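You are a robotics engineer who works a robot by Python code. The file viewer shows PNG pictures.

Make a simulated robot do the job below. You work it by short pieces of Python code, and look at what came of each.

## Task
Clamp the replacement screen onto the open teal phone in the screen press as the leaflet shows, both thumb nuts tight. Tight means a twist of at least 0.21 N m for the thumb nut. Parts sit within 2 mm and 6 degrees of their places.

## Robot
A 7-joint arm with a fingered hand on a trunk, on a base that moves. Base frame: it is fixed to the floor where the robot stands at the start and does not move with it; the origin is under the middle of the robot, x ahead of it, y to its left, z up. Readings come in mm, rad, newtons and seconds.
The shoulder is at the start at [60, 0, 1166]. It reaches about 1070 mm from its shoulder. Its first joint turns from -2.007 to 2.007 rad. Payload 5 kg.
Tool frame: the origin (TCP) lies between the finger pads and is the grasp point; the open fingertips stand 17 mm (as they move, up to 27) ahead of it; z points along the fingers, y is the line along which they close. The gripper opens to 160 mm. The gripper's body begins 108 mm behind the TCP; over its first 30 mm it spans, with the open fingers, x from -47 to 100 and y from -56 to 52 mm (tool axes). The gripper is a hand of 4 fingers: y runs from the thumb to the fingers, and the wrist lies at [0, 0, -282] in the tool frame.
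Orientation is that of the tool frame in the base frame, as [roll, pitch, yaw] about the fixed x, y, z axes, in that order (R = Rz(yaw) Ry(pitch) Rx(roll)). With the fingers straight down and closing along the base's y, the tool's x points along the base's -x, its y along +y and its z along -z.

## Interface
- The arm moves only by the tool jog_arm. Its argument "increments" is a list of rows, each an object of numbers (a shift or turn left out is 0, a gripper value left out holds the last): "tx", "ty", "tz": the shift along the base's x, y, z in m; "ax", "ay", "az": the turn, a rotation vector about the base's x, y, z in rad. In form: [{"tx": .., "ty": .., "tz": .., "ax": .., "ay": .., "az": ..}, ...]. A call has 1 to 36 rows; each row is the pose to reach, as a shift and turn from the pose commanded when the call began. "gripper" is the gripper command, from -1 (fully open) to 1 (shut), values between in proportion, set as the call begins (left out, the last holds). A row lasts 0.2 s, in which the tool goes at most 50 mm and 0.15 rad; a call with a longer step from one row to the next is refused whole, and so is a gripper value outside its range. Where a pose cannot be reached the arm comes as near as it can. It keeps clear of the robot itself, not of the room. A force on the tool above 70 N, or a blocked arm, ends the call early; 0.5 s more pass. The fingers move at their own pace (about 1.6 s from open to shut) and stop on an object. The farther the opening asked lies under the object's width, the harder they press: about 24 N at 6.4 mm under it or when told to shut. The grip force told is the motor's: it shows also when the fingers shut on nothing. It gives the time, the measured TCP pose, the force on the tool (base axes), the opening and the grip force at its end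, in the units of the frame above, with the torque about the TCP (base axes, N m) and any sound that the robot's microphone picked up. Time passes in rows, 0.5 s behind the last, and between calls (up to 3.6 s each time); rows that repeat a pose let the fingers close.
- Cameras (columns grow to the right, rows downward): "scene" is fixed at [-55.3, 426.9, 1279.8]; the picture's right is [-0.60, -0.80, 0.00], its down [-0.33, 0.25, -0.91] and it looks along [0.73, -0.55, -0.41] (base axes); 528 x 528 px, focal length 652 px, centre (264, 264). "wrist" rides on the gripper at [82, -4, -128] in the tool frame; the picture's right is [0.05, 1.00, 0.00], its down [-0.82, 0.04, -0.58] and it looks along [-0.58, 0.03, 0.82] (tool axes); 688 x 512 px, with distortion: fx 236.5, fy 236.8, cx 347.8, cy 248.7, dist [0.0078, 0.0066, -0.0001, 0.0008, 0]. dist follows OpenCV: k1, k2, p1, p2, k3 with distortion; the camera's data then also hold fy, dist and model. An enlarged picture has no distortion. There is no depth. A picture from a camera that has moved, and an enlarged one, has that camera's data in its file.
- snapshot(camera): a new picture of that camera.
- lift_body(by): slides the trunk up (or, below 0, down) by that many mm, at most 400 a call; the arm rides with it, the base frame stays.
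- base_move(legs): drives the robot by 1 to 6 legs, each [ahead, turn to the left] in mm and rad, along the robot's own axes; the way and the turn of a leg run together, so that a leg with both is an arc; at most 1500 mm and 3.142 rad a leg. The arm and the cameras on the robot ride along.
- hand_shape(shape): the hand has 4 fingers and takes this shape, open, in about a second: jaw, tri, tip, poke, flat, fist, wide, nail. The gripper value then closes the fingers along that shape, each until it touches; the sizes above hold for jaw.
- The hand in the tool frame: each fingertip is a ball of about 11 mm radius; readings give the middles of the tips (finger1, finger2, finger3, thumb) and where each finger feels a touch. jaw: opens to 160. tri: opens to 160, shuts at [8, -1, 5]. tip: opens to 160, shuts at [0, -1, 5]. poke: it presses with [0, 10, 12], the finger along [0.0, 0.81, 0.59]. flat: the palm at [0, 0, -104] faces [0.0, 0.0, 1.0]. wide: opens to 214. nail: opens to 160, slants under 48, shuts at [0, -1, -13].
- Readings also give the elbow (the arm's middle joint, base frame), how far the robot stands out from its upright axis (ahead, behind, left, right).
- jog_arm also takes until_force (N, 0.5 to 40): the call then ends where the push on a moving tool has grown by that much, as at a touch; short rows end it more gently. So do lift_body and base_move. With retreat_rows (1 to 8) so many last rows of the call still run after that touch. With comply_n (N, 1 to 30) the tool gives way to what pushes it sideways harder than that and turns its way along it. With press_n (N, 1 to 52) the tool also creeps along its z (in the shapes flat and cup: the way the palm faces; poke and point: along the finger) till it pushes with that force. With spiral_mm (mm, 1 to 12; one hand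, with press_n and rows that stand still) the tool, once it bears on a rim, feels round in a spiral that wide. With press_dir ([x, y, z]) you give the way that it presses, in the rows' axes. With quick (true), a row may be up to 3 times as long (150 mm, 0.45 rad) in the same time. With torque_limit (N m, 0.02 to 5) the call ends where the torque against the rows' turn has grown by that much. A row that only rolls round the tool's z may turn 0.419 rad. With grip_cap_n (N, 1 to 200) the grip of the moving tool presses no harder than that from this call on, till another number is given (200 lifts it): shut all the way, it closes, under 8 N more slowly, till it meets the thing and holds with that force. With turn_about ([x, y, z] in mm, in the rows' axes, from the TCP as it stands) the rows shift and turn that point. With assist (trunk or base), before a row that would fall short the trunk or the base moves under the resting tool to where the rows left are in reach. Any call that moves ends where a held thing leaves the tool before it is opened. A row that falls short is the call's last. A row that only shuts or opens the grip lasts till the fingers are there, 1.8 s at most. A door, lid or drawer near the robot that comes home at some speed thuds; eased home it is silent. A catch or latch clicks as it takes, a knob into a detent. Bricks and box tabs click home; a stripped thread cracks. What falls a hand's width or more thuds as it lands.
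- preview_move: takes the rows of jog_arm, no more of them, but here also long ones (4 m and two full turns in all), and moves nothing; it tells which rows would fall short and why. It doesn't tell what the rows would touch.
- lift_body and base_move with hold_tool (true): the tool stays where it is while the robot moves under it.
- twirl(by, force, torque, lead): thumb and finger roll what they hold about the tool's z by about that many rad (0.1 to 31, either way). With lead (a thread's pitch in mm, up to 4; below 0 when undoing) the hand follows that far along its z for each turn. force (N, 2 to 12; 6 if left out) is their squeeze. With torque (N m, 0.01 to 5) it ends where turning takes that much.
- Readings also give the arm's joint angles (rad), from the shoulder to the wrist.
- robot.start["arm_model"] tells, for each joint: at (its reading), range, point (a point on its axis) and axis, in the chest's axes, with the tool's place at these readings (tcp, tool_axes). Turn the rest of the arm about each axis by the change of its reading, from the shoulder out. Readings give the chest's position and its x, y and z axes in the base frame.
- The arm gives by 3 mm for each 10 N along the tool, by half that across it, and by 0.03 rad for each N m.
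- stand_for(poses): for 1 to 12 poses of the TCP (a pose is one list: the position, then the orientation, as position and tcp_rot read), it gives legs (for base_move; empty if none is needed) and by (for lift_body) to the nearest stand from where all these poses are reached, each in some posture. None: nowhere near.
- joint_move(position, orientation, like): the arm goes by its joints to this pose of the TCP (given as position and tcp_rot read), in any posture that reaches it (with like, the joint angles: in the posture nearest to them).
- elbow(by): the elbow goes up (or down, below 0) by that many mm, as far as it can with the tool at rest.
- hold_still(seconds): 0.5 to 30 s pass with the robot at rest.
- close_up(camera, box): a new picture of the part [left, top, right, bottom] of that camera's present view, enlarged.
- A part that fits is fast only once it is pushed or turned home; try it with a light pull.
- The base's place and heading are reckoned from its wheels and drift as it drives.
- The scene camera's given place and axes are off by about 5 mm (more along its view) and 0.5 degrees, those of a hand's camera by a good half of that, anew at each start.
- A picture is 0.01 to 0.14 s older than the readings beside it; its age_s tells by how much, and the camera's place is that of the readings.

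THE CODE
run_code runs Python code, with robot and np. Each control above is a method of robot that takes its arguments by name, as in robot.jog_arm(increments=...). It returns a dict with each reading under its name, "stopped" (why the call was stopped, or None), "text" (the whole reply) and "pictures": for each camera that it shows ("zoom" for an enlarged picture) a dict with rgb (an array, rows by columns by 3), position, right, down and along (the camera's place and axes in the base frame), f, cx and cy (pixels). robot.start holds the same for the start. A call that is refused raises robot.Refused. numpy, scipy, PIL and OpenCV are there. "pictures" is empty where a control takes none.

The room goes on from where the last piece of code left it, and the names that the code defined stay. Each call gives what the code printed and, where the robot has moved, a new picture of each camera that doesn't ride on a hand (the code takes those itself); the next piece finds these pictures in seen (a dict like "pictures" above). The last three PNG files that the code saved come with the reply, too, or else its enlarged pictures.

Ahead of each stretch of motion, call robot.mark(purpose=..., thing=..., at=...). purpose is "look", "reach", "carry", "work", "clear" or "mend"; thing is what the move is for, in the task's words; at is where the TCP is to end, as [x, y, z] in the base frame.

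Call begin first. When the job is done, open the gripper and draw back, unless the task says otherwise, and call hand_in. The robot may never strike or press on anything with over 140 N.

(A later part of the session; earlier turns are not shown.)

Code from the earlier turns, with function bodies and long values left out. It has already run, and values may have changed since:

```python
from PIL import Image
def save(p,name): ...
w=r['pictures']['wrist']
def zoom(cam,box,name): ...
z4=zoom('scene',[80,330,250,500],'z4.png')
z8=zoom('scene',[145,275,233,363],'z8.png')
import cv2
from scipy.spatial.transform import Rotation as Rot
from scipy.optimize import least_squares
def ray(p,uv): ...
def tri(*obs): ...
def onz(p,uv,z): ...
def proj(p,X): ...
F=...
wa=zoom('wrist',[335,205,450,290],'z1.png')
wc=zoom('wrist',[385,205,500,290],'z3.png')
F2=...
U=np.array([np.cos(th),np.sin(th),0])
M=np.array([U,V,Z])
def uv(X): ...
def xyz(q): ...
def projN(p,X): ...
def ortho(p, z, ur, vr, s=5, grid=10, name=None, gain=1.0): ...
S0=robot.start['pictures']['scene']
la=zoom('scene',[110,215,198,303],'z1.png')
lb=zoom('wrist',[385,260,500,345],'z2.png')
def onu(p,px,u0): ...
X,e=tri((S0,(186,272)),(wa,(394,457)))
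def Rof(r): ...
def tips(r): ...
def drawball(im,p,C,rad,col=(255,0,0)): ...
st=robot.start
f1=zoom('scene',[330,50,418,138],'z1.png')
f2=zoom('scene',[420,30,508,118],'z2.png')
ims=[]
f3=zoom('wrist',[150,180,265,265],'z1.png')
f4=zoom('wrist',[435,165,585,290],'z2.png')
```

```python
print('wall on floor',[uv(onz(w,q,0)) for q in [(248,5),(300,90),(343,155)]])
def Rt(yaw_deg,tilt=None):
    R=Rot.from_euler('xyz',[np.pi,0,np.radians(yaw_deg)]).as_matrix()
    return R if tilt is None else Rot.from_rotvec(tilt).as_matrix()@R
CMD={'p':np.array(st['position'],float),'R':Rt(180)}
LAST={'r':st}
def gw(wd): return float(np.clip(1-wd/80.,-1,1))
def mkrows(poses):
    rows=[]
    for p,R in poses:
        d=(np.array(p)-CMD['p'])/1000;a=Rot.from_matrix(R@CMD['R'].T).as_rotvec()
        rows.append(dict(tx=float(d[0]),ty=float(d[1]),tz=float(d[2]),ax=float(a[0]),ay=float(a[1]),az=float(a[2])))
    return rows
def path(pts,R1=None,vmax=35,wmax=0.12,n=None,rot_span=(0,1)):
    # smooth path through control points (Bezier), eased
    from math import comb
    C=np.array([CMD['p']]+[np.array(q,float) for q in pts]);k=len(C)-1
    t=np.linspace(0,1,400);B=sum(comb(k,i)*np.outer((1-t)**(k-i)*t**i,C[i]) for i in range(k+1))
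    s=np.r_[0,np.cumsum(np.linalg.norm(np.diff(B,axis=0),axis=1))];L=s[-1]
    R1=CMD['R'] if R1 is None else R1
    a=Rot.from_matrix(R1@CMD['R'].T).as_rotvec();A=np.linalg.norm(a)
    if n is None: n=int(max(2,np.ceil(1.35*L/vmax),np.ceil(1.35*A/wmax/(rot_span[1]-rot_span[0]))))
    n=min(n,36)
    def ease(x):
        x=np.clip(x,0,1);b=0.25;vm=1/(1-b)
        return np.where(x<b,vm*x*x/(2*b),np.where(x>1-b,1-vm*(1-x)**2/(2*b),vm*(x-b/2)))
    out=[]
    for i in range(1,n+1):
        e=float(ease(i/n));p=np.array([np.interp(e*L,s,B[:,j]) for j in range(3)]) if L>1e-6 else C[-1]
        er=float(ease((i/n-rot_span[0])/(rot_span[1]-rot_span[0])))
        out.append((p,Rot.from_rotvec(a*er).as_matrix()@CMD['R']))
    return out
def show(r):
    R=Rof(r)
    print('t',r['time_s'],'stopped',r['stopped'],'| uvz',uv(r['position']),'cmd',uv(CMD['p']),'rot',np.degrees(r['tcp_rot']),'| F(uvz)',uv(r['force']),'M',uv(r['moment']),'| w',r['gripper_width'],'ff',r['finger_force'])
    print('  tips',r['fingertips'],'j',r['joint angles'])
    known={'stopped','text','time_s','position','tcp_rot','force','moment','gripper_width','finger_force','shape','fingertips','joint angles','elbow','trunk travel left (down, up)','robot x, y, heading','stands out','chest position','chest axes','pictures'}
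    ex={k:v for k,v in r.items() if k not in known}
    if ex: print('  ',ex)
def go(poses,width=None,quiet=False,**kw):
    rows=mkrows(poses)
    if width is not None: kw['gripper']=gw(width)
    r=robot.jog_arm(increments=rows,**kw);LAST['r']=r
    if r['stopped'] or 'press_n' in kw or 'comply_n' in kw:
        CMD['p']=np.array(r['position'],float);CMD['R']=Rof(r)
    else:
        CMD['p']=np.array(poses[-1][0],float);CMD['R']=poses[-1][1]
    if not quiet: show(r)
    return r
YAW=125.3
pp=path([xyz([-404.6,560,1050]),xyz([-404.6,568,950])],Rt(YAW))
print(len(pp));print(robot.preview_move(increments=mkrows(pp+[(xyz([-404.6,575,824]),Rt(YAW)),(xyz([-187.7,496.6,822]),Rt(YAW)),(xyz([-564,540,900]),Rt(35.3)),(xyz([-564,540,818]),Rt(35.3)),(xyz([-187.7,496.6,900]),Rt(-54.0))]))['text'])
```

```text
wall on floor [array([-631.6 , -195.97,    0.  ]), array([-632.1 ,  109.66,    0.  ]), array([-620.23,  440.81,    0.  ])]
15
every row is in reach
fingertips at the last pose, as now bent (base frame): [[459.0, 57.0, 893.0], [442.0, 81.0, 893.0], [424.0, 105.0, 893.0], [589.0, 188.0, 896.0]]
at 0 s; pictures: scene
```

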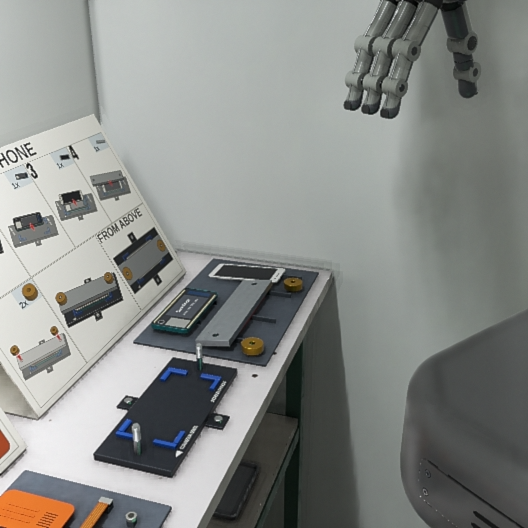

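```python
robot.mark(purpose='reach',thing='open teal phone',at=[float(x) for x in xyz([-404.6,576,820])])
pp=path([xyz([-404.6,545,1050]),xyz([-404.6,570,915])],Rt(YAW),rot_span=(0,0.9))
r1=go(pp,width=64)
w1=robot.snapshot(camera='wrist')['pictures']['wrist'];save(w1,'w1.png')
def camtool(p,r):
    R=Rof(r);return R.T@(p['position']-np.array(r['position'])),R.T@np.array([p['right'],p['down'],p['along']]).T
print(camtool(w,st)[0],camtool(w1,r1)[0]);
with np.printoptions(precision=4): print(camtool(w,st)[1],camtool(w1,r1)[1])
s1=zoom('scene',[120,110,330,320],'z1.png')
```

```text
t 3.6 stopped None | uvz [-404.19  571.03  914.4 ] cmd [-404.6  570.   915. ] rot [179.91  -0.17 125.48] | F(uvz) [-0.89  0.22 -0.4 ] M [ 0.01  0.01 -0.03] | w 63.6 ff 0.1
  tips [[30.2, 41.6, 5.9], [0.0, 41.9, 6.1], [-30.2, 41.7, 5.8], [0.4, -45.3, 3.6]] j [0.017, 0.799, 0.024, 1.436, -0.305, 1.059, -0.892]
   {"joints allow a turn about the tool's z of": [5.236, -2.443]}
[  80.09   -3.2  -126.61] [  82.41   -5.31 -126.06]
[[ 0.053  -0.8157 -0.5761]
 [ 0.9986  0.0455  0.0273]
 [ 0.004  -0.5767  0.817 ]] [[ 0.0522 -0.8139 -0.5786]
 [ 0.9986  0.0438  0.0285]
 [ 0.0022 -0.5793  0.8151]]
at 4 s; pictures: scene, w1.png, z1.png
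```

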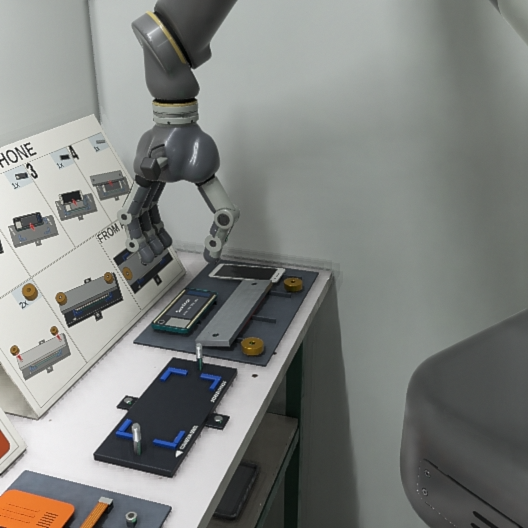

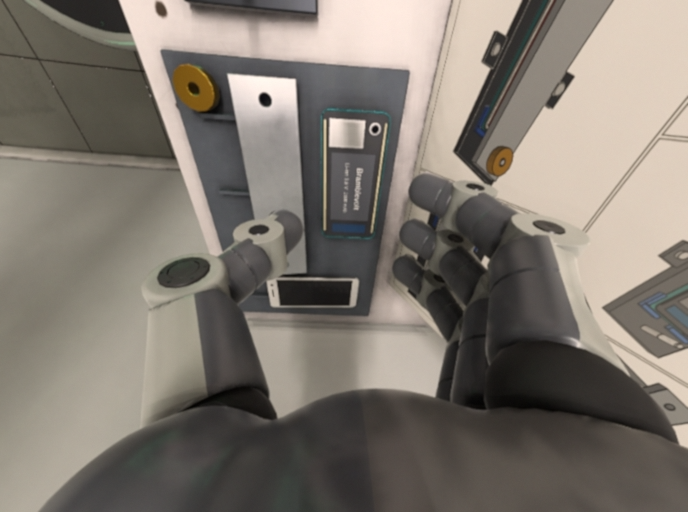

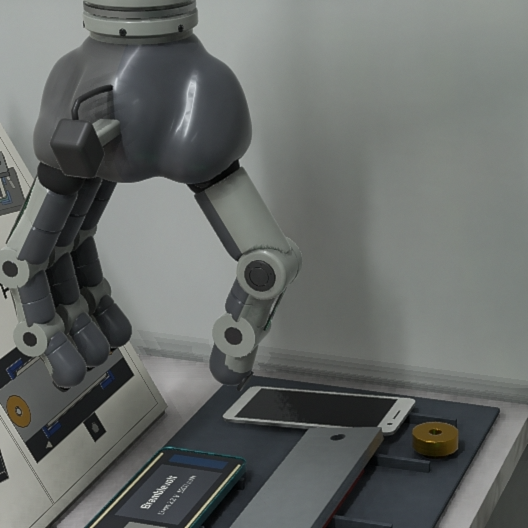

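```python
w1a=zoom('wrist',[145,0,335,142],'z1.png')
w1b=zoom('wrist',[265,100,455,242],'z2.png')
w1c=zoom('wrist',[255,240,390,340],'z3.png')
```

```text
at 4 s; pictures: z1.png, z2.png, z3.png
```

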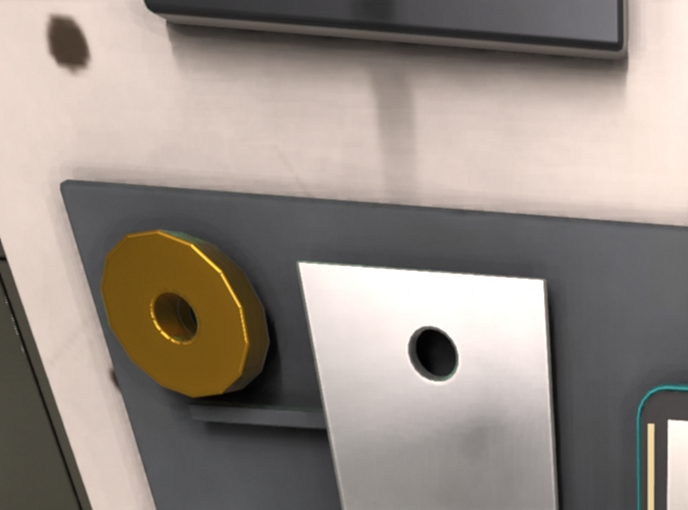

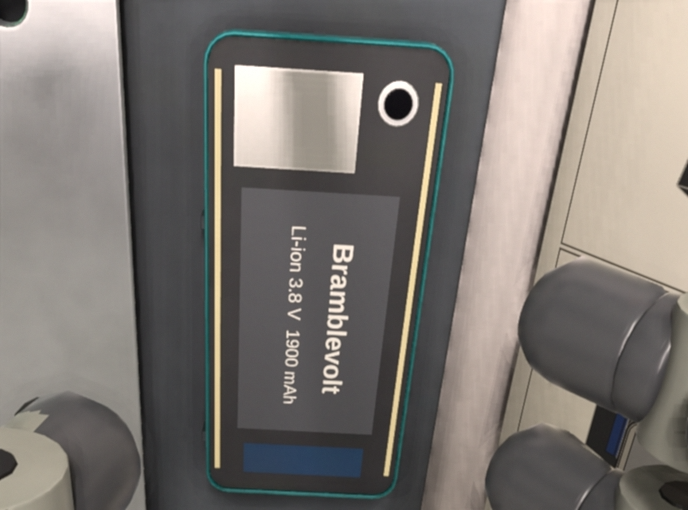

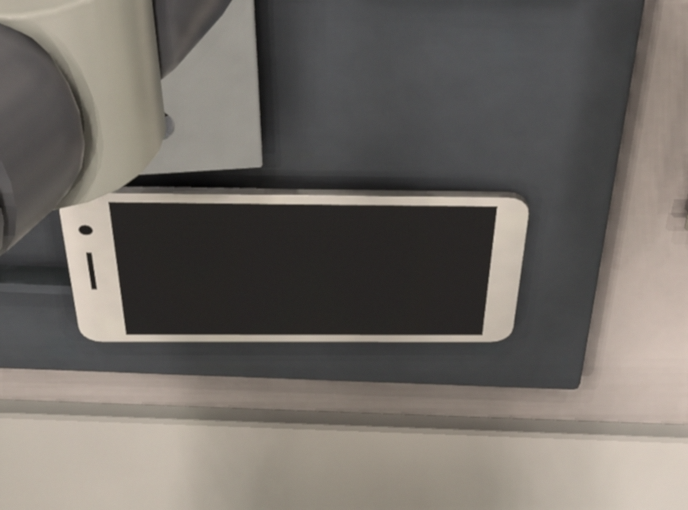

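```python
s1a=zoom('scene',[105,185,193,273],'z1.png')
s1b=zoom('scene',[175,185,263,273],'z2.png')
w1d=zoom('wrist',[420,15,640,195],'z3.png')
```

```text
at 4 s; pictures: z1.png, z2.png, z3.png
```

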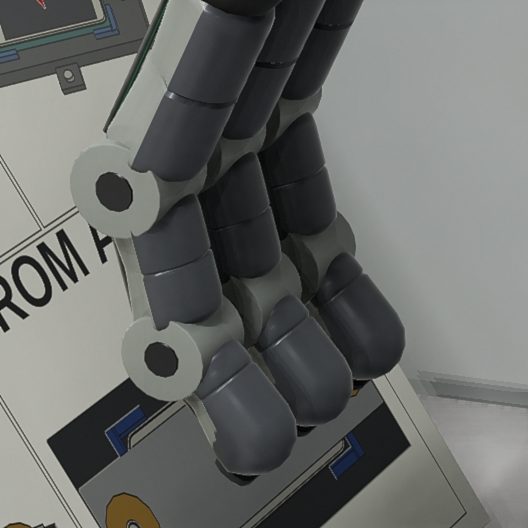

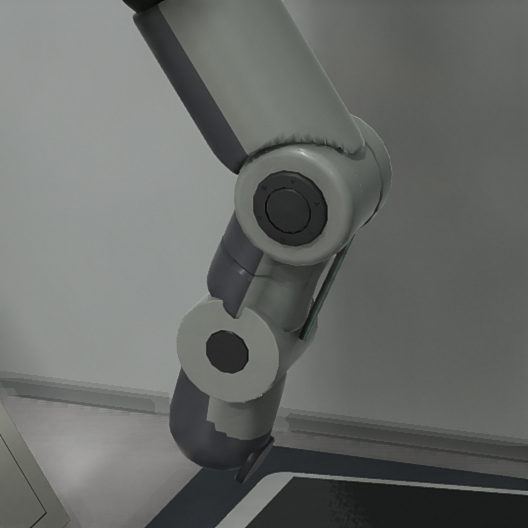

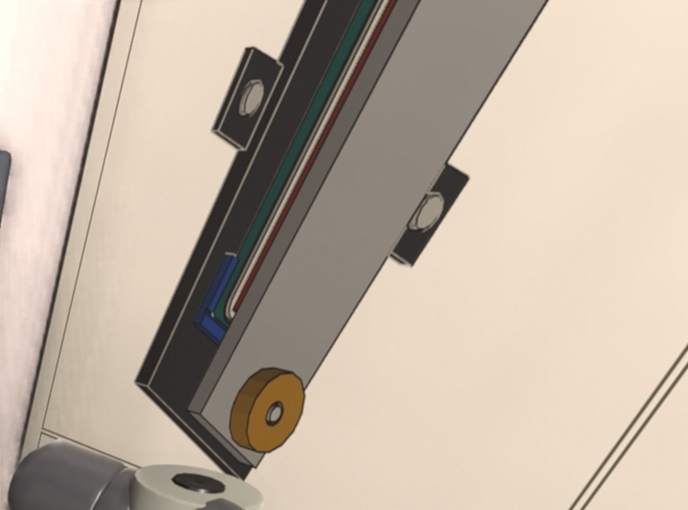

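```python
VIEWS={}   # id -> dict(r=reading, w=wrist picture, cmd=(p,R))
VIEWS[0]=dict(r=st,w=w,cmd=(np.array([490.6,-237.0,1137.0]),Rt(180)))
VIEWS[1]=dict(r=r1,w=w1,cmd=(CMD['p'].copy(),CMD['R'].copy()))
OBS=[]  # (name, cam 's' or view id, picture, px)
def add(name,cam,p,px): OBS.append((name,cam,p,px))
for k,v in {**F,**F2}.items():
    if k in ('barhole_near','barhole_far','nut_near','nut_far','screen_cam','blue1','bar_c1b','bar_c3b','press_c1','press_c2','press_c3','rail_mid','rail_far','rail_scr','tray_c2','tray_c3'): continue
    add(k,'s',*v[0]);add(k,0,*v[1])
OBS[:]=[o for o in OBS if not (o[0]=='scr_blk_camL' and o[1]=='s')]
for k,px in dict(nutN=(174,317),bar_holeN=(433,353),bar_c1=(298,263),bar_c2=(546,280),spot=(69,42)).items(): add(k,1,w1a,px)
for k,px in dict(ph_plate_b=(235,65.5),ph_plate_a=(233.5,166),ph_plate_c=(355,173),ph_plate_d=(363,73),ph_ring=(398,103.5),ph_batt_c=(241.5,187),ph_batt_d=(400,197),ph_batt_a=(371.5,434),ph_batt_b=(238,428),ph_strip2=(218,69),ph_strip1=(217,468),ph_strip3=(386,476),ph_strip4=(438,84)).items(): add(k,1,w1b,px)
for k,px in dict(ph_ring=(96.5,281),ph_plate_d=(121,297),ph_strip4=(53,284)).items(): add(k,'s',z8,px)
for k,px in dict(scr_blk_camL=(109,202.5),scr_blk_camR=(126.5,334),scr_blk_botR=(482.5,335),scr_blk_botL=(497,207),scr_cam=(85.5,230),bar_c4=(262,167),tray_c=(579,387)).items(): add(k,1,w1c,px)
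BALL=[] # (view id, cam, picture, tip index, px)
def edgepts(p,c,rad,angs,win=10):
    g=cv2.GaussianBlur(p['rgb'].astype(np.float32),(0,0),1.0);out=[]
    for a in np.radians(angs):
        rr=np.arange(rad-win,rad+win,0.25);x=c[0]+rr*np.cos(a);y=c[1]-rr*np.sin(a)
        v=cv2.remap(g,x[None].astype(np.float32),y[None].astype(np.float32),cv2.INTER_LINEAR)[0]
        d=np.linalg.norm(v[4:]-v[:-4],axis=1);i=np.argmax(d)+2;out.append((float(x[i]),float(y[i])))
    return out
def addball(vid,cam,p,i,c,rad,angs,win=8):
    for q in edgepts(p,c,rad,angs,win): BALL.append((vid,cam,p,i,q))
addball(0,'s',f1,0,(361,358),56,range(-90,-10,15));addball(0,'s',f1,1,(247,333),55,range(-80,-10,15));addball(0,'s',f1,2,(139,311),53,range(-80,-10,15))
addball(0,'s',f2,3,(289,351),59,range(-170,-50,15))
addball(1,'s',s1a,0,(255,432),43,range(-140,10,20),6);addball(1,'s',s1a,1,(310,385),42,range(-80,10,20),6);addball(1,'s',s1a,2,(363,340),42,range(-80,10,20),6)
addball(1,'s',s1b,3,(218,420),49,range(-170,-80,15),6)
addball(1,1,w1b,0,(585,324),66,range(100,230,15));addball(1,1,w1b,1,(543,481),57,range(90,200,15));addball(1,1,w1b,3,(72,462),68,range(-20,90,15))
addball(0,0,f4,0,(335,125),82,range(100,180,15),10);addball(0,0,f4,1,(252,298),68,range(100,180,15),10);addball(0,0,f4,2,(185,440),60,range(100,180,15),10)
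addball(0,0,f3,3,(345,275),128,range(0,100,15),14)
def camaxes(p): return np.array([p['right'],p['down'],p['along']]).T
def orthn(A): u_,s_,v_=np.linalg.svd(A);return u_@v_
def normxy(p,px):
    o,d=ray(p,px);c=np.linalg.solve(camaxes(p),d);return c[:2]/c[2]
SOL={}
def solve(verbose=True,extra=None):
    names=sorted({o[0] for o in OBS});ids=sorted(VIEWS);n0=20+6*len(ids)
    ms=[camtool(VIEWS[i]['w'],VIEWS[i]['r']) for i in ids]
    m0p=np.mean([m[0] for m in ms]+[np.array([82,-4,-128.])],0);m0R=orthn(np.mean([m[1] for m in ms],0))
    S0R=orthn(camaxes(S0));S0p=np.array(S0['position'],float)
    ob=[(names.index(o[0]),o[1],normxy(o[2],o[3]),o[2]['f']) for o in OBS]
    bl=[(b[0],b[1],b[3],normxy(b[2],b[4])) for b in BALL]
    def unpack(x):
        cams={'s':(S0p+x[0:3],Rot.from_rotvec(x[3:6]/1000).as_matrix()@S0R)}
        mp=m0p+x[6:9];mR=Rot.from_rotvec(x[9:12]/1000).as_matrix()@m0R;tools={}
        for j,i in enumerate(ids):
            d=x[20+6*j:26+6*j];r=VIEWS[i]['r'];tp=np.array(r['position'])+d[:3];tR=Rot.from_rotvec(d[3:]/1000).as_matrix()@Rof(r)
            tools[i]=(tp,tR);cams[i]=(tp+tR@mp,tR@mR)
        return cams,tools,(mp,mR),x[n0:].reshape(-1,3)
    def res(x,parts=False):
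        cams,tools,mt,X=unpack(x);a=[];b=[]
        for k,c,xy,f in ob:
            v=cams[c][1].T@(X[k]-cams[c][0]);a+=list((v[:2]/v[2]-xy)*f/1.0)
        for vid,c,i,xy in bl:
            tp,tR=tools[vid];C=tp+tR@np.array(VIEWS[vid]['r']['fingertips'][i]);v=cams[c][1].T@(C-cams[c][0]);d=np.r_[xy,1];d/=np.linalg.norm(d)
            b.append((np.linalg.norm(np.cross(v,d))-((13+x[19]) if i==3 else (11+x[18])))/0.7)
        pr=list(x[0:3]/5)+list(x[3:6]/8)+list(x[6:9]/3)+list(x[9:12]/5)+list(x[12:15]/2)+list(x[15:18]/4)+list(x[18:20]/0.5)
        gp=m0p+x[12:15];gR=Rot.from_rotvec(x[15:18]/1000).as_matrix()@m0R
        for j,i in enumerate(ids):
            d=x[20+6*j:26+6*j];tp,tR=tools[i];W=VIEWS[i]['w']
            pr+=list(d[:3]/0.7)+list(d[3:]/2.5)
            pr+=list((tp+tR@gp-W['position'])/0.9)+list(Rot.from_matrix(tR@gR@orthn(camaxes(W)).T).as_rotvec()*1000/2.5)
        if extra: pr+=list(extra({n:uv(X[k]) for k,n in enumerate(names)}))
        if parts: return np.array(a),np.array(b),np.array(pr)
        return np.r_[a,b,pr]
    X0=[]
    for n in names:
        os_=[(o[2],o[3]) for o in OBS if o[0]==n]
        X0.append(tri(*os_)[0] if len({o[1] for o in OBS if o[0]==n})>1 else onz(*os_[0],812))
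    x0=np.r_[np.zeros(n0),np.ravel(X0)]
    s=least_squares(res,x0,loss='soft_l1',f_scale=2.0);x=s.x
    cams,tools,mt,X=unpack(x);a,b,pr=res(x,True)
    SOL.update(cams=cams,tools=tools,mount=mt,P={n:uv(X[k]) for k,n in enumerate(names)},x=x)
    print('px rms',np.sqrt(np.mean(a**2)),'ball rms mm',0.7*np.sqrt(np.mean(b**2)))
    print('scene',x[:6],'mount',mt[0],x[9:12],'given',m0p+x[12:15],x[15:18],'radii',x[18:20])
    for j,i in enumerate(ids):
        d=x[20+6*j:26+6*j];print('view',i,'d(read)',uv(d[:3]),uv(d[3:]),'tool-cmd',uv(tools[i][0]-VIEWS[i]['cmd'][0]),uv(Rot.from_matrix(tools[i][1]@VIEWS[i]['cmd'][1].T).as_rotvec()*1000))
    e=np.linalg.norm(a.reshape(-1,2),axis=1)
    print('big',[(OBS[i][0],OBS[i][1],round(e[i],1)) for i in np.where(e>2.5)[0]])
    if verbose:
        for n in names: print(n,SOL['P'][n])
solve()
```

```text
px rms 0.6241634753119948 ball rms mm 0.39378643330744945
scene [-0.9  -1.87 -3.54 -2.12 -2.58 -1.55] mount [  80.43   -7.68 -127.54] [-0.86  1.21 -5.3 ] given [  81.39   -4.24 -126.36] [ 0.39 -0.39  0.14] radii [-0.13  0.01]
view 0 d(read) [0.25 0.62 0.05] [1.55 1.05 1.01] tool-cmd [ 0.13 -0.08 -0.05] [ 0.05  3.16 -0.58]
view 1 d(read) [ 0.22 -0.4  -0.05] [-0.98 -0.94 -0.68] tool-cmd [ 0.63  0.63 -0.65] [-2.57  2.06  2.42]
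big [('ph_batt_c', 's', np.float64(3.0)), ('ph_plate_b', 's', np.float64(2.9))]
arrowtip [-110.15  452.27  808.86]
bar_c1 [-325.38  473.42  823.54]
bar_c2 [-325.23  522.27  815.72]
bar_c3 [-522.69  473.55  823.33]
bar_c4 [-522.56  522.38  815.82]
bar_holeF [-508.02  497.91  819.75]
bar_holeN [-339.73  497.75  819.97]
nutF [-535.74  441.25  819.29]
nutN [-336.42  443.32  819.3 ]
ph_batt_a [-445.14  591.    816.44]
ph_batt_b [-444.5   551.01  817.41]
ph_batt_c [-376.79  550.69  816.83]
ph_batt_d [-376.78  591.08  816.55]
ph_plate_a [-371.87  549.03  816.7 ]
ph_plate_b [-350.01  548.48  817.03]
ph_plate_c [-371.74  579.12  816.73]
ph_plate_d [-349.61  578.74  817.17]
ph_ring [-355.52  587.87  816.79]
ph_strip1 [-458.72  545.38  816.36]
ph_strip2 [-350.94  544.96  816.73]
ph_strip3 [-458.64  597.21  816.71]
ph_strip4 [-350.78  596.83  816.97]
scr_blk_botL [-540.62  581.98  807.08]
scr_blk_botR [-590.41  581.38  806.95]
scr_blk_camL [-538.98  482.62  813.7 ]
scr_blk_camR [-588.57  481.83  813.45]
scr_cam [-548.72  475.48  813.86]
screw1 [-188.07  434.97  805.89]
screw2 [-187.83  551.3   805.51]
spot [-291.63  425.56  799.17]
studA_top [-103.53  493.04  844.37]
tray_c [-617.05  612.29  802.64]
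at 4 s; pictures: none, as the robot has not moved
```

```python
def fix(p,cam):
    q=dict(p);o,R=SOL['cams'][cam];q['position']=o;q['right']=R[:,0];q['down']=R[:,1];q['along']=R[:,2];return q
def T(*obs):
    X,e=tri(*[(fix(p,c),px) for c,p,px in obs]);return uv(X),e
def totool(q,vid):
    tp,tR=SOL['tools'][vid];return tR.T@(xyz(q)-tp)
for n,a,b in [('f1 distal',(s1a,(160,359)),(w1,(476,187))),('f1 mid',(s1a,(113,191)),(w1,(549,228))),('th distal',(s1b,(227,351)),(w1,(258.5,229.5))),('th mid',(s1b,(288,210)),(w1,(183,270)))]:
    q,e=T(('s',)+a,(1,)+b);print(n,totool(q,1),e)
lz=zoom('scene',[50,260,138,348],'z1.png')
print('leaf screw low',T(('s',la,(287,390)),(0,lb,(303,106))))
print('leaf screw up',T(('s',la,(132,133)),(0,lb,(392,291))))
print('leaf nut',T(('s',la,(306,184)),(0,lb,(210,248))))
print('leaf corner',T(('s',la,(459,342)),(0,lb,(97,129))))
ortho(fix(w1c,1),lambda u,v:813.6-(v-482)*0.066,(-670,-510),(460,630),5,name='o1.png',gain=1.3)
wl=zoom('scene',[260,225,348,313],'z2.png')
```

```text
f1 distal [ 41.22  57.92 -13.76] [0.04, 0.04]
f1 mid [ 41.86  65.76 -54.31] [0.2, 0.2]
th distal [ 13.07 -51.93 -18.56] [0.17, 0.17]
th mid [ 16.02 -69.07 -56.17] [0.03, 0.03]
leaf screw low (array([-463.05,  645.04,  825.7 ]), [0.06, 0.06])
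leaf screw up (array([-463.27,  684.76,  894.39]), [0.04, 0.04])
leaf nut (array([-521.07,  665.21,  859.48]), [0.01, 0.01])
leaf corner (array([-545.73,  632.58,  804.48]), [0.55, 0.55])
at 4 s; pictures: z1.png, o1.png, z2.png
```

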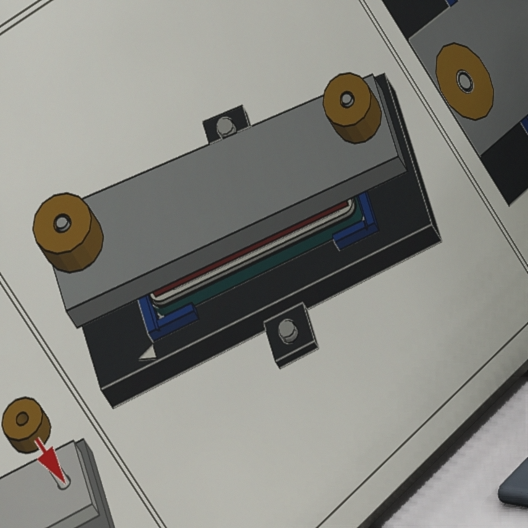

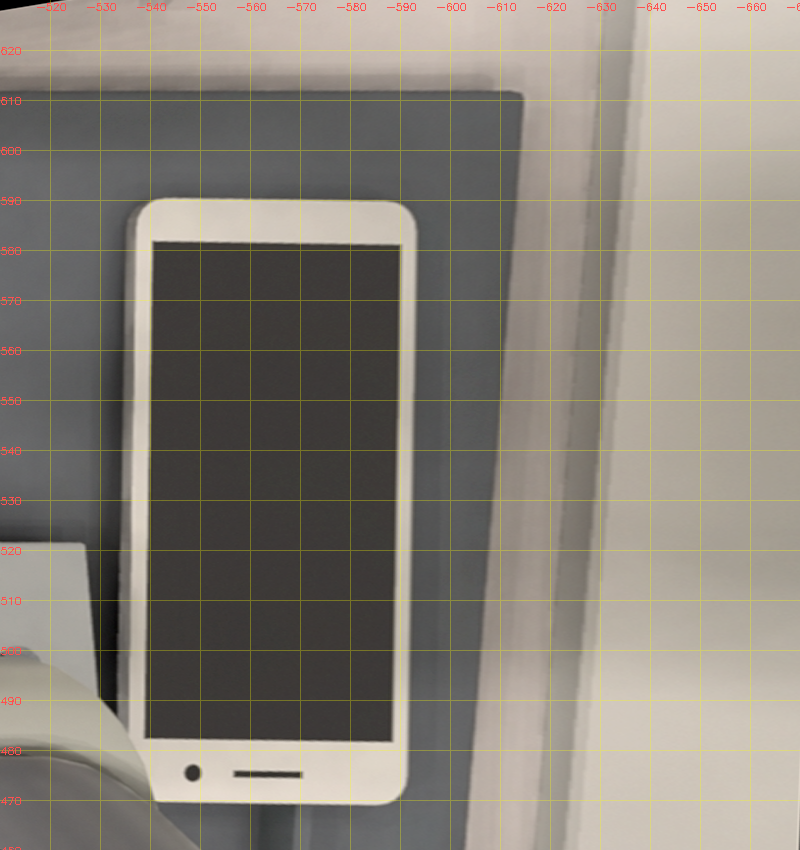

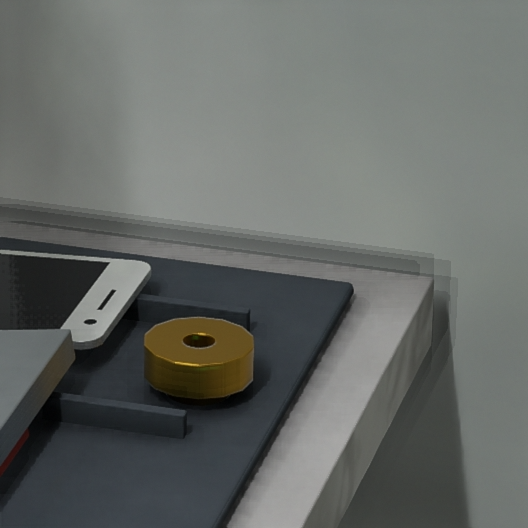

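```python
def crop(p,box,s,name,gain=None):
    im=p['rgb'][box[1]:box[3],box[0]:box[2]].astype(np.float32)
    if gain: lo,hi=np.percentile(im,gain);im=(im-lo)/(hi-lo)*255
    im=cv2.resize(np.clip(im,0,255).astype(np.uint8),None,fx=s,fy=s,interpolation=cv2.INTER_CUBIC);Image.fromarray(im).save(name)
def ortho_u(p,u0,vr,zr,s,name):
    vs=np.arange(vr[0],vr[1],1/s);zs=np.arange(zr[1],zr[0],-1/s);VV,ZZ=np.meshgrid(vs,zs)
    X=np.stack([np.full_like(VV,u0),VV,ZZ],-1)@M;mx,my=projN(p,X)
    im=cv2.remap(p['rgb'],mx.astype(np.float32),my.astype(np.float32),cv2.INTER_CUBIC);Image.fromarray(im).save(name)
wz=zoom('wrist',[0,120,200,270],'z1.png')
crop(w,(270,30,370,180),6,'o1.png')
cz=zoom('scene',[60,40,148,128],'z2.png')
print('table end in w1',[uv(onz(fix(w1c,1),q,799.3)) for q in [(20,400),(350,412),(670,424)]],[uv(onz(fix(w1c,1),q,799.3)) for q in [(20,413),(350,425),(670,437)]])
print('table corner scene',uv(onz(fix(wl,'s'),(433,277),799.3)))
print('room corner w0',[uv(onz(fix(lb,0),q,z)) for q,z in [((93,427),799.3),((75,410),799.3)]])
```

```text
table end in w1 [array([-637.36,  440.66,  799.3 ]), array([-637.06,  542.89,  799.3 ]), array([-636.94,  643.86,  799.3 ])] [array([-643.71,  439.69,  799.3 ]), array([-643.47,  542.91,  799.3 ]), array([-643.41,  644.86,  799.3 ])]
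table corner scene [-636.58  398.07  799.3 ]
room corner w0 [array([-638.67,  831.83,  799.3 ]), array([-640.58,  813.6 ,  799.3 ])]
at 4 s; pictures: z1.png, o1.png, z2.png
```

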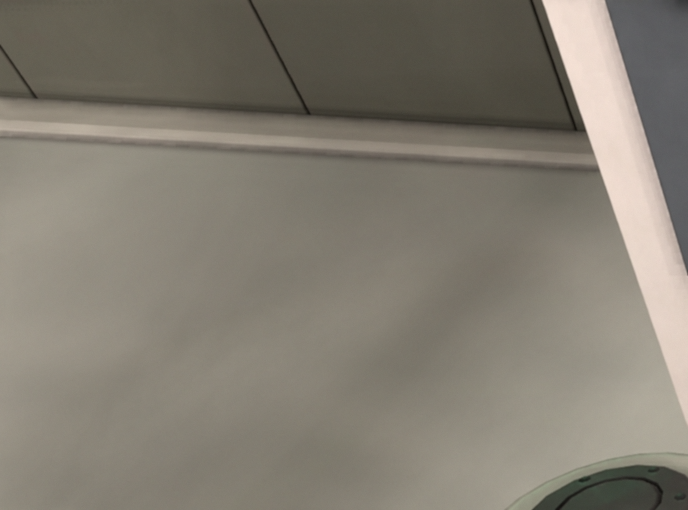

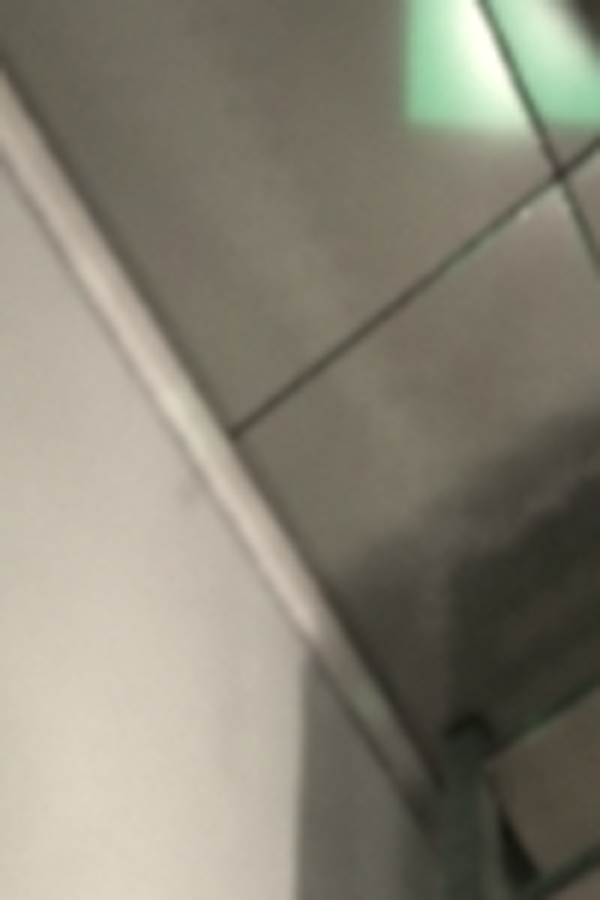

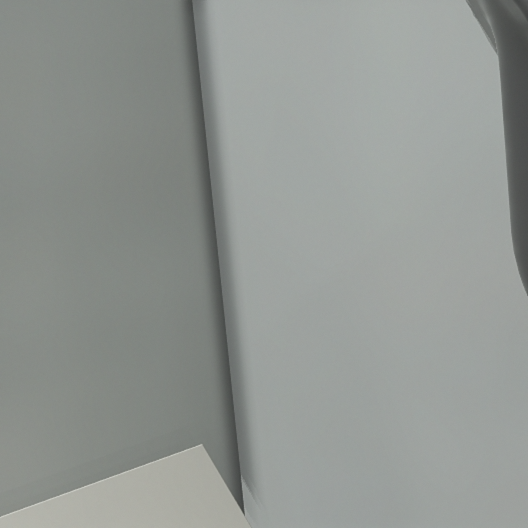

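```python
def line_uz(p,px):
    o,d=ray(p,px);o=uv(o);d=uv(d);return o[0],o[2],d[0]/d[2]
for nm,a,b in [('foot',(310,114),(270+232/6,30+438/6)),('top-wall',(310,155),(270+190/6,30+468/6))]:
    u1,z1_,k1=line_uz(fix(wz,1),a);u2,z2_,k2=line_uz(fix(w,0),b)
    z=(u2-u1+k1*z1_-k2*z2_)/(k1-k2);print(nm,'z',z,'u',u1+k1*(z-z1_),'| at z=0',u1-k1*z1_,u2-k2*z2_,'| z=80',u1+k1*(80-z1_),u2+k2*(80-z2_))
u1,z1_,k1=line_uz(fix(wz,1),(310,139));print('top front at z=80',u1+k1*(80-z1_))
for px in [(193,0),(219,250),(243,500)]:
    o,d=ray(fix(cz,'s'),px);o=uv(o);d=uv(d);print([ (u0,round(o[1]+d[1]/d[0]*(u0-o[0]),1)) for u0 in (-640,-650,-660)])
for px in [(91,445),(92,500)]:
    o,d=ray(fix(lb,0),px);o=uv(o);d=uv(d);print([ (v0,round(o[0]+d[0]/d[1]*(v0-o[1]),1)) for v0 in (850,900,950)])
crop(w,(375,300,445,400),8,'o1.png')
```

```text
foot z 32.51219607019671 u -625.4281343221841 | at z=0 -635.1416839496737 -630.4017696329671 | z=80 -611.2403772362982 -618.1635675747746
top-wall z 101.92022464789733 u -650.861359374253 | at z=0 -686.3171099644137 -669.613020481813 | z=80 -658.4869118166766 -654.8943236403637
top front at z=80 -639.7312704308022
[(-640, np.float64(828.9)), (-650, np.float64(835.1)), (-660, np.float64(841.2))]
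[(-640, np.float64(828.8)), (-650, np.float64(835.0)), (-660, np.float64(841.1))]
[(-640, np.float64(829.4)), (-650, np.float64(835.5)), (-660, np.float64(841.7))]
[(850, np.float64(-647.6)), (900, np.float64(-663.6)), (950, np.float64(-679.7))]
[(850, np.float64(-653.1)), (900, np.float64(-669.6)), (950, np.float64(-686.1))]
at 4 s; pictures: o1.png
```

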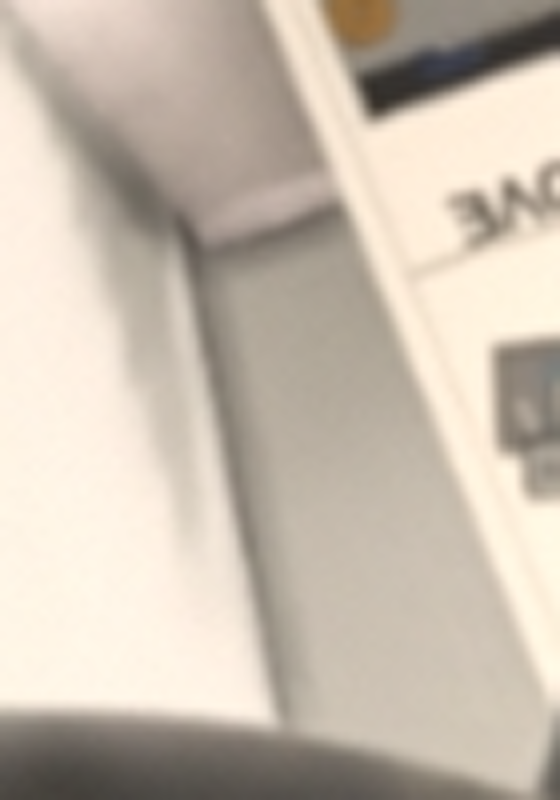

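```python
for px in [(375+203/8-.44,300+320/8-.44),(375+240/8-.44,300+520/8-.44),(375+279/8-.44,300+710/8-.44)]:
    o,d=ray(fix(w,0),px);o=uv(o);d=uv(d);print([ (v0,round(float(o[0]+d[0]/d[1]*(v0-o[1])),1)) for v0 in (829,835,841)])
def leafclear(v,z,r): return ((645.04+(z-825.7)*0.578)-v)*np.cos(np.radians(30))-r
for tv,tz in [(576.8,831),(581.5,831),(580.5,826)]:
    print(tv,tz,'tip',leafclear(tv+41.8,tz-6,11),'distal',leafclear(tv+57.9,tz+13.8,11),'mid',leafclear(tv+65.8,tz+54.3,12),
      'thumb-bar',np.hypot(tv-45.3-522.3,tz-3.6-815.8)-13,'thumb-phone',np.hypot(tv-45.3-542,tz-3.6-817.8)-13)
ortho(fix(w1b,1),817.8,(-485,-325),(510,650),6,name='o1.png',gain=1.3);
```

```text
[(829, -644.8), (835, -646.7), (841, -648.7)]
[(829, -646.2), (835, -648.2), (841, -650.1)]
[(829, -646.1), (835, -648.1), (841, -650.0)]
576.8 831 tip 11.54731779768936 distal 7.515449927830485 mid 19.946637915123357 thumb-bar 1.805404418657444 thumb-phone 1.2270868416552663
581.5 831 tip 7.47699839990246 distal 3.445130530043583 mid 15.876318517336454 thumb-bar 5.10441934998201 thumb-phone -1.7839400857520413
580.5 826 tip 5.840210386749881 distal 1.8083425168910043 mid 14.239530504183879 thumb-bar 1.490341610880078 thumb-phone -4.7902496992905075
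at 4 s; pictures: o1.png
```

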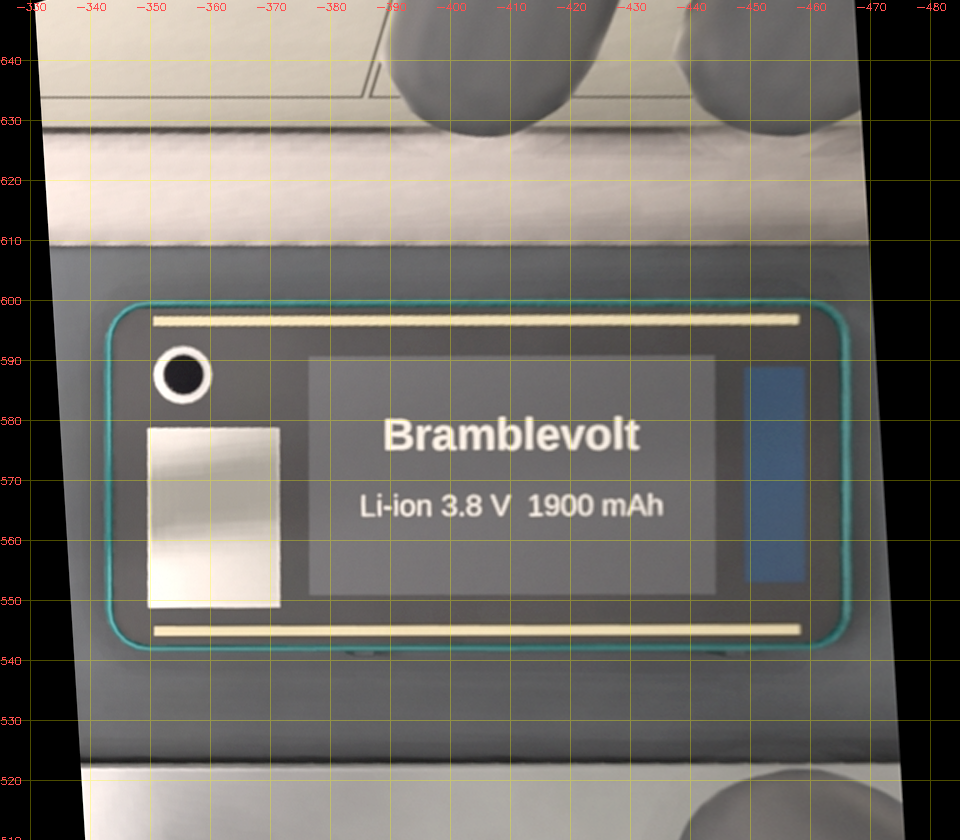

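```python
r2=go(path([xyz([-405,573.5,880]),xyz([-405,573.8,838])],vmax=22),width=59)
def view(i,r):
    W=robot.snapshot(camera='wrist')['pictures']['wrist'];VIEWS[i]=dict(r=r,w=W,cmd=(CMD['p'].copy(),CMD['R'].copy()));return W
w2=view(2,r2)
w2a=zoom('wrist',[230,90,490,285],'z1.png')
s2a=zoom('scene',[125,245,235,355],'z2.png')
w2b=zoom('wrist',[110,0,340,170],'z3.png')
```

```text
t 5.1 stopped None | uvz [-404.56  574.32  836.9 ] cmd [-405.   573.8  838. ] rot [179.91  -0.17 125.48] | F(uvz) [-0.37  0.35  0.5 ] M [-0.02  0.01  0.05] | w 58.7 ff 0.0
  tips [[30.7, 40.1, 6.6], [-0.3, 39.9, 5.9], [-30.5, 40.0, 5.9], [0.3, -42.2, 3.5]] j [0.017, 0.929, 0.028, 1.415, -0.274, 0.93, -0.845]
   {"joints allow a turn about the tool's z of": [4.887, -2.443]}
at 5 s; pictures: scene, z1.png, z2.png, z3.png
```

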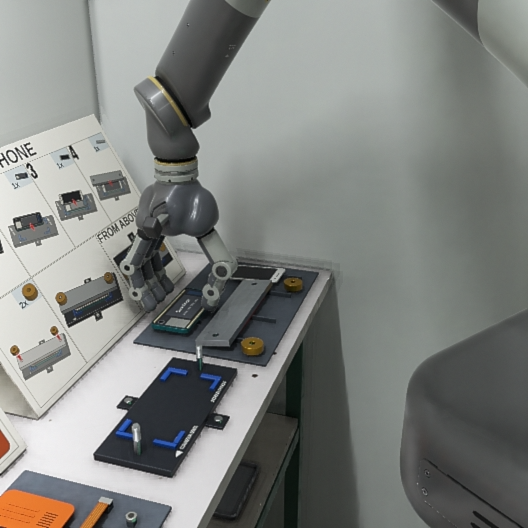

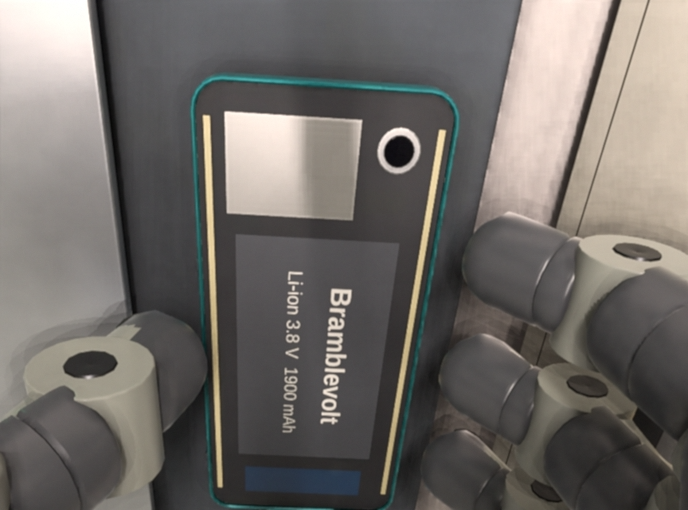

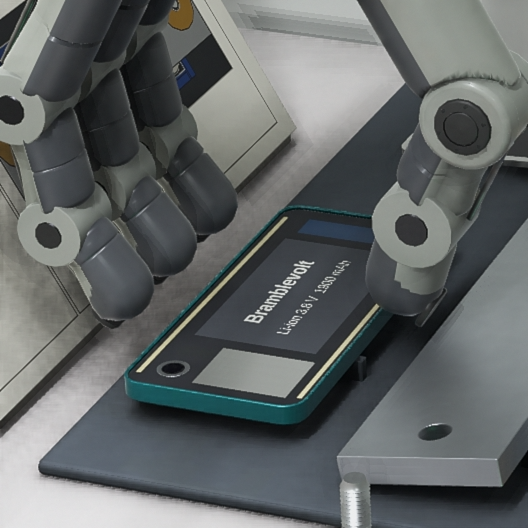

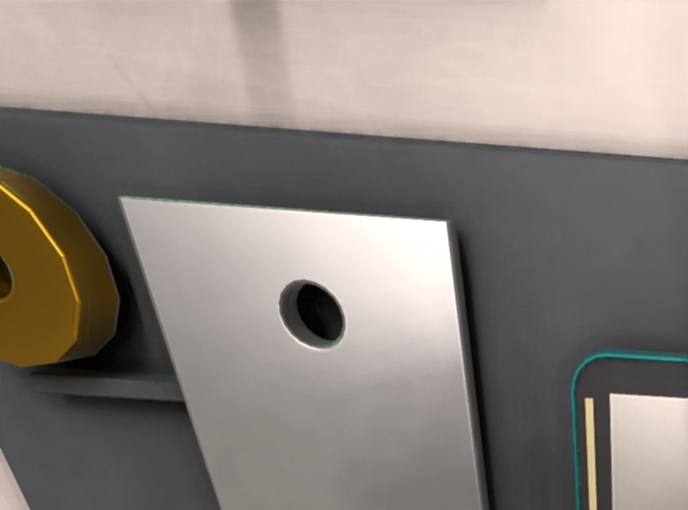

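```python
for k,px in dict(ph_plate_b=(224.5,111.5),ph_plate_a=(227,213.5),ph_plate_c=(353,220),ph_plate_d=(362,119.5),ph_ring=(398.5,150.5),ph_batt_c=(235.5,234.5),ph_batt_d=(399,243),ph_batt_a=(370,459),ph_batt_b=(238.5,453),ph_strip2=(206.5,115),ph_strip1=(220,487.5),ph_strip3=(383.5,494),ph_strip4=(442.5,130)).items(): add(k,2,w2a,px)
for k,px in dict(bar_holeN=(312,314.5),bar_c1=(119,197),bar_c2=(449,221)).items(): add(k,2,w2b,px)
addball(2,'s',s2a,0,(119,286),34,range(-60,30,20),5);addball(2,'s',s2a,1,(164,244),33,range(-70,30,20),5);addball(2,'s',s2a,2,(205,205),33,range(-70,30,20),5)
addball(2,'s',s2a,3,(404,278),39,range(-180,-80,15),5)
addball(2,2,w2a,0,(510,260),48,range(100,230,15),6);addball(2,2,w2a,1,(481,375),42,range(90,230,15),6);addball(2,2,w2a,2,(457,466),36,range(100,230,15),6);addball(2,2,w2a,3,(156,362),50,range(-30,90,15),6)
solve()
print(camtool(w2,r2)[0])
```

```text
px rms 0.6377924823775625 ball rms mm 0.4452573085569635
scene [-1.03 -1.73 -3.61 -2.48 -2.43 -1.35] mount [  80.33   -7.57 -127.8 ] [ 0.04  1.6  -6.35] given [  81.65   -4.14 -126.58] [ 0.44 -0.55  0.17] radii [-0.27 -0.06]
view 0 d(read) [0.21 0.64 0.02] [2.08 0.89 1.49] tool-cmd [ 0.09 -0.05 -0.08] [ 0.58  3.   -0.1 ]
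view 1 d(read) [ 0.49 -0.5  -0.18] [-0.35 -0.75 -0.45] tool-cmd [ 0.9   0.52 -0.78] [-1.93  2.25  2.65]
view 2 d(read) [-0.2   0.14  0.19] [-1.64  0.41 -0.43] tool-cmd [ 0.24  0.66 -0.91] [-3.23  3.41  2.67]
big [('ph_batt_c', 's', np.float64(3.4)), ('ph_plate_b', 's', np.float64(4.0))]
arrowtip [-109.91  452.13  808.91]
bar_c1 [-325.08  473.34  823.62]
bar_c2 [-324.98  522.22  815.74]
bar_c3 [-522.53  473.54  823.37]
bar_c4 [-522.38  522.37  815.85]
bar_holeF [-507.85  497.9   819.79]
bar_holeN [-339.61  497.71  819.95]
nutF [-535.59  441.25  819.34]
nutN [-336.21  443.25  819.36]
ph_batt_a [-444.97  591.16  816.33]
ph_batt_b [-444.29  551.05  817.33]
ph_batt_c [-376.67  550.79  816.76]
ph_batt_d [-376.55  590.97  816.56]
ph_plate_a [-371.72  548.98  816.72]
ph_plate_b [-349.75  548.66  816.94]
ph_plate_c [-371.54  579.06  816.73]
ph_plate_d [-349.41  578.74  817.14]
ph_ring [-355.32  587.78  816.77]
ph_strip1 [-458.59  545.27  816.58]
ph_strip2 [-350.69  544.89  816.74]
ph_strip3 [-458.5   597.25  816.7 ]
ph_strip4 [-350.52  596.77  816.97]
scr_blk_botL [-540.42  581.98  807.09]
scr_blk_botR [-590.2   581.39  806.97]
scr_blk_camL [-538.8   482.62  813.75]
scr_blk_camR [-588.39  481.84  813.5 ]
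scr_cam [-548.55  475.47  813.91]
screw1 [-187.85  434.86  805.93]
screw2 [-187.59  551.18  805.52]
spot [-291.4   425.46  799.26]
studA_top [-103.29  492.91  844.4 ]
tray_c [-616.81  612.29  802.65]
[  82.06   -3.96 -127.16]
at 5 s; pictures: none, as the robot has not moved
```

```python
R0=Rt(YAW)
seq=[(573.4,835),(573.2,832),(575.5,831.7),(578,831.7),(580.5,831.7),(580.5,831.6),(579.1,829.4),(577.4,826.8)]
r3=go([(xyz([-404.9,v,z]),R0) for v,z in seq],until_force=6)
w3=view(3,r3)
w3a=zoom('wrist',[230,90,490,285],'z1.png')
s3a=zoom('scene',[125,255,235,365],'z2.png')
ortho(fix(s3a,'s'),816.8,(-485,-325),(510,650),6,name='o1.png',gain=1.3);
```

```text
t 7.2 stopped None | uvz [-404.63  576.84  825.9 ] cmd [-404.9  577.4  826.8] rot [-179.97   -0.17  125.48] | F(uvz) [ 0.42 -0.07  1.1 ] M [ 0.02  0.02 -0.01] | w 59.7 ff 0.0
  tips [[30.7, 40.1, 6.6], [-0.3, 39.9, 5.9], [-30.5, 40.0, 5.9], [1.0, -42.6, 3.7]] j [0.014, 0.955, 0.028, 1.4, -0.274, 0.918, -0.838]
   {'touch': [None, None, None, [0.2, -32.3, 7.5]], "joints allow a turn about the tool's z of": [4.887, -2.443]}
at 7 s; pictures: scene, z1.png, z2.png, o1.png
```

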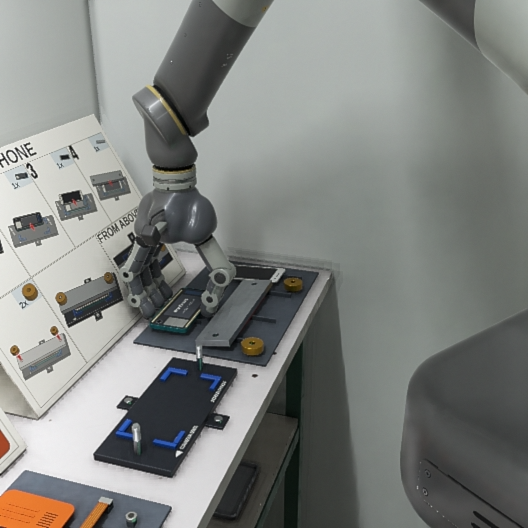

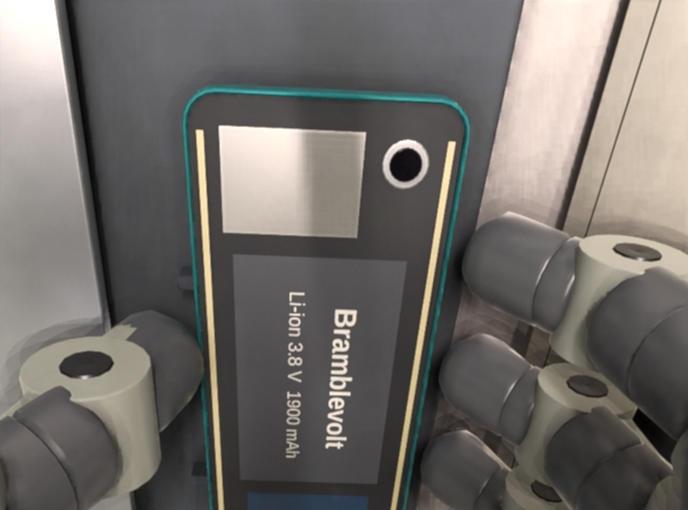

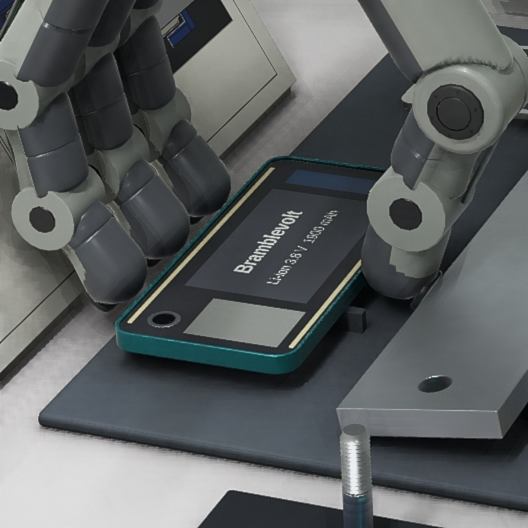

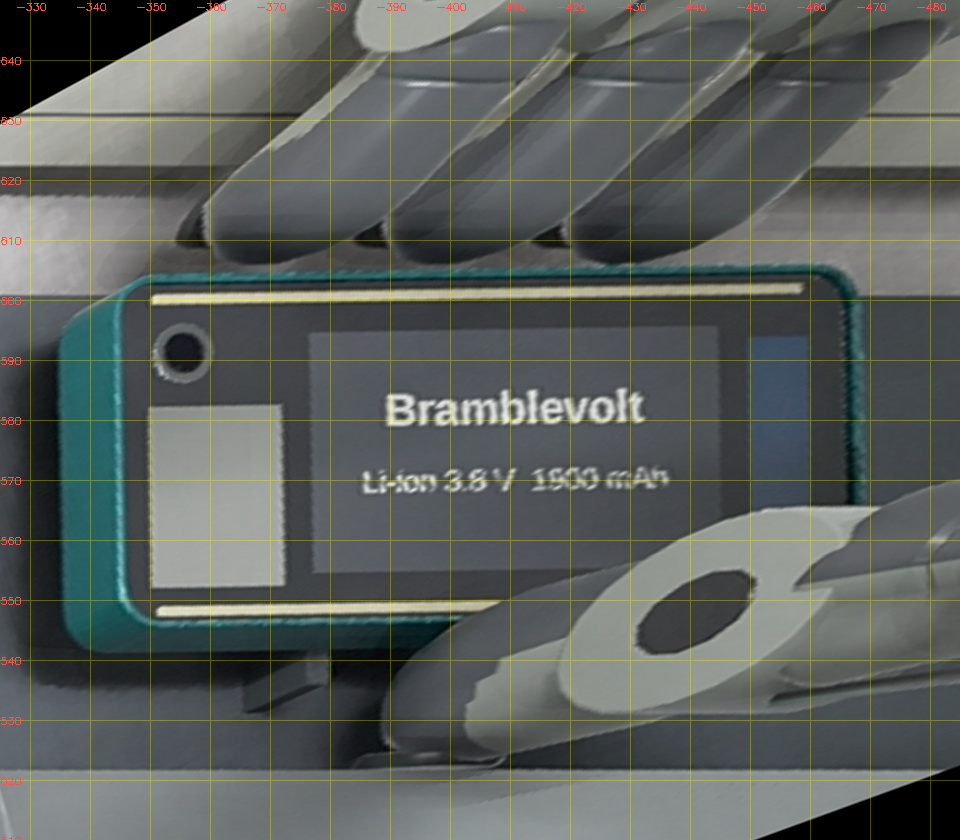

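```python
r4=go([(CMD['p'],CMD['R'])]*3,width=45,grip_cap_n=14)
w4=view(4,r4)
w4a=zoom('wrist',[230,90,490,330],'z1.png')
s4a=zoom('scene',[125,255,235,365],'z2.png')
```

```text
t 8.3 stopped None | uvz [-404.69  576.92  826.3 ] cmd [-404.9  577.4  826.8] rot [-179.97   -0.11  125.48] | F(uvz) [ 0.64 -0.04  2.  ] M [ 0.08 -0.01  0.  ] | w 53.3 ff 13.5
  tips [[29.7, 34.7, 5.5], [-0.1, 35.7, 6.7], [-30.2, 35.5, 6.0], [0.0, -39.4, 3.6]] j [0.014, 0.955, 0.028, 1.4, -0.274, 0.92, -0.838]
   {'mean force': [-0.76, -0.33, 0.55], 'touch': [[30.1, 27.3, 9.0], [-0.1, 27.1, 8.4], [-30.1, 28.0, 8.3], [0.6, -31.0, 8.2]], "joints allow a turn about the tool's z of": [4.887, -2.443]}
at 8 s; pictures: scene, z1.png, z2.png
```

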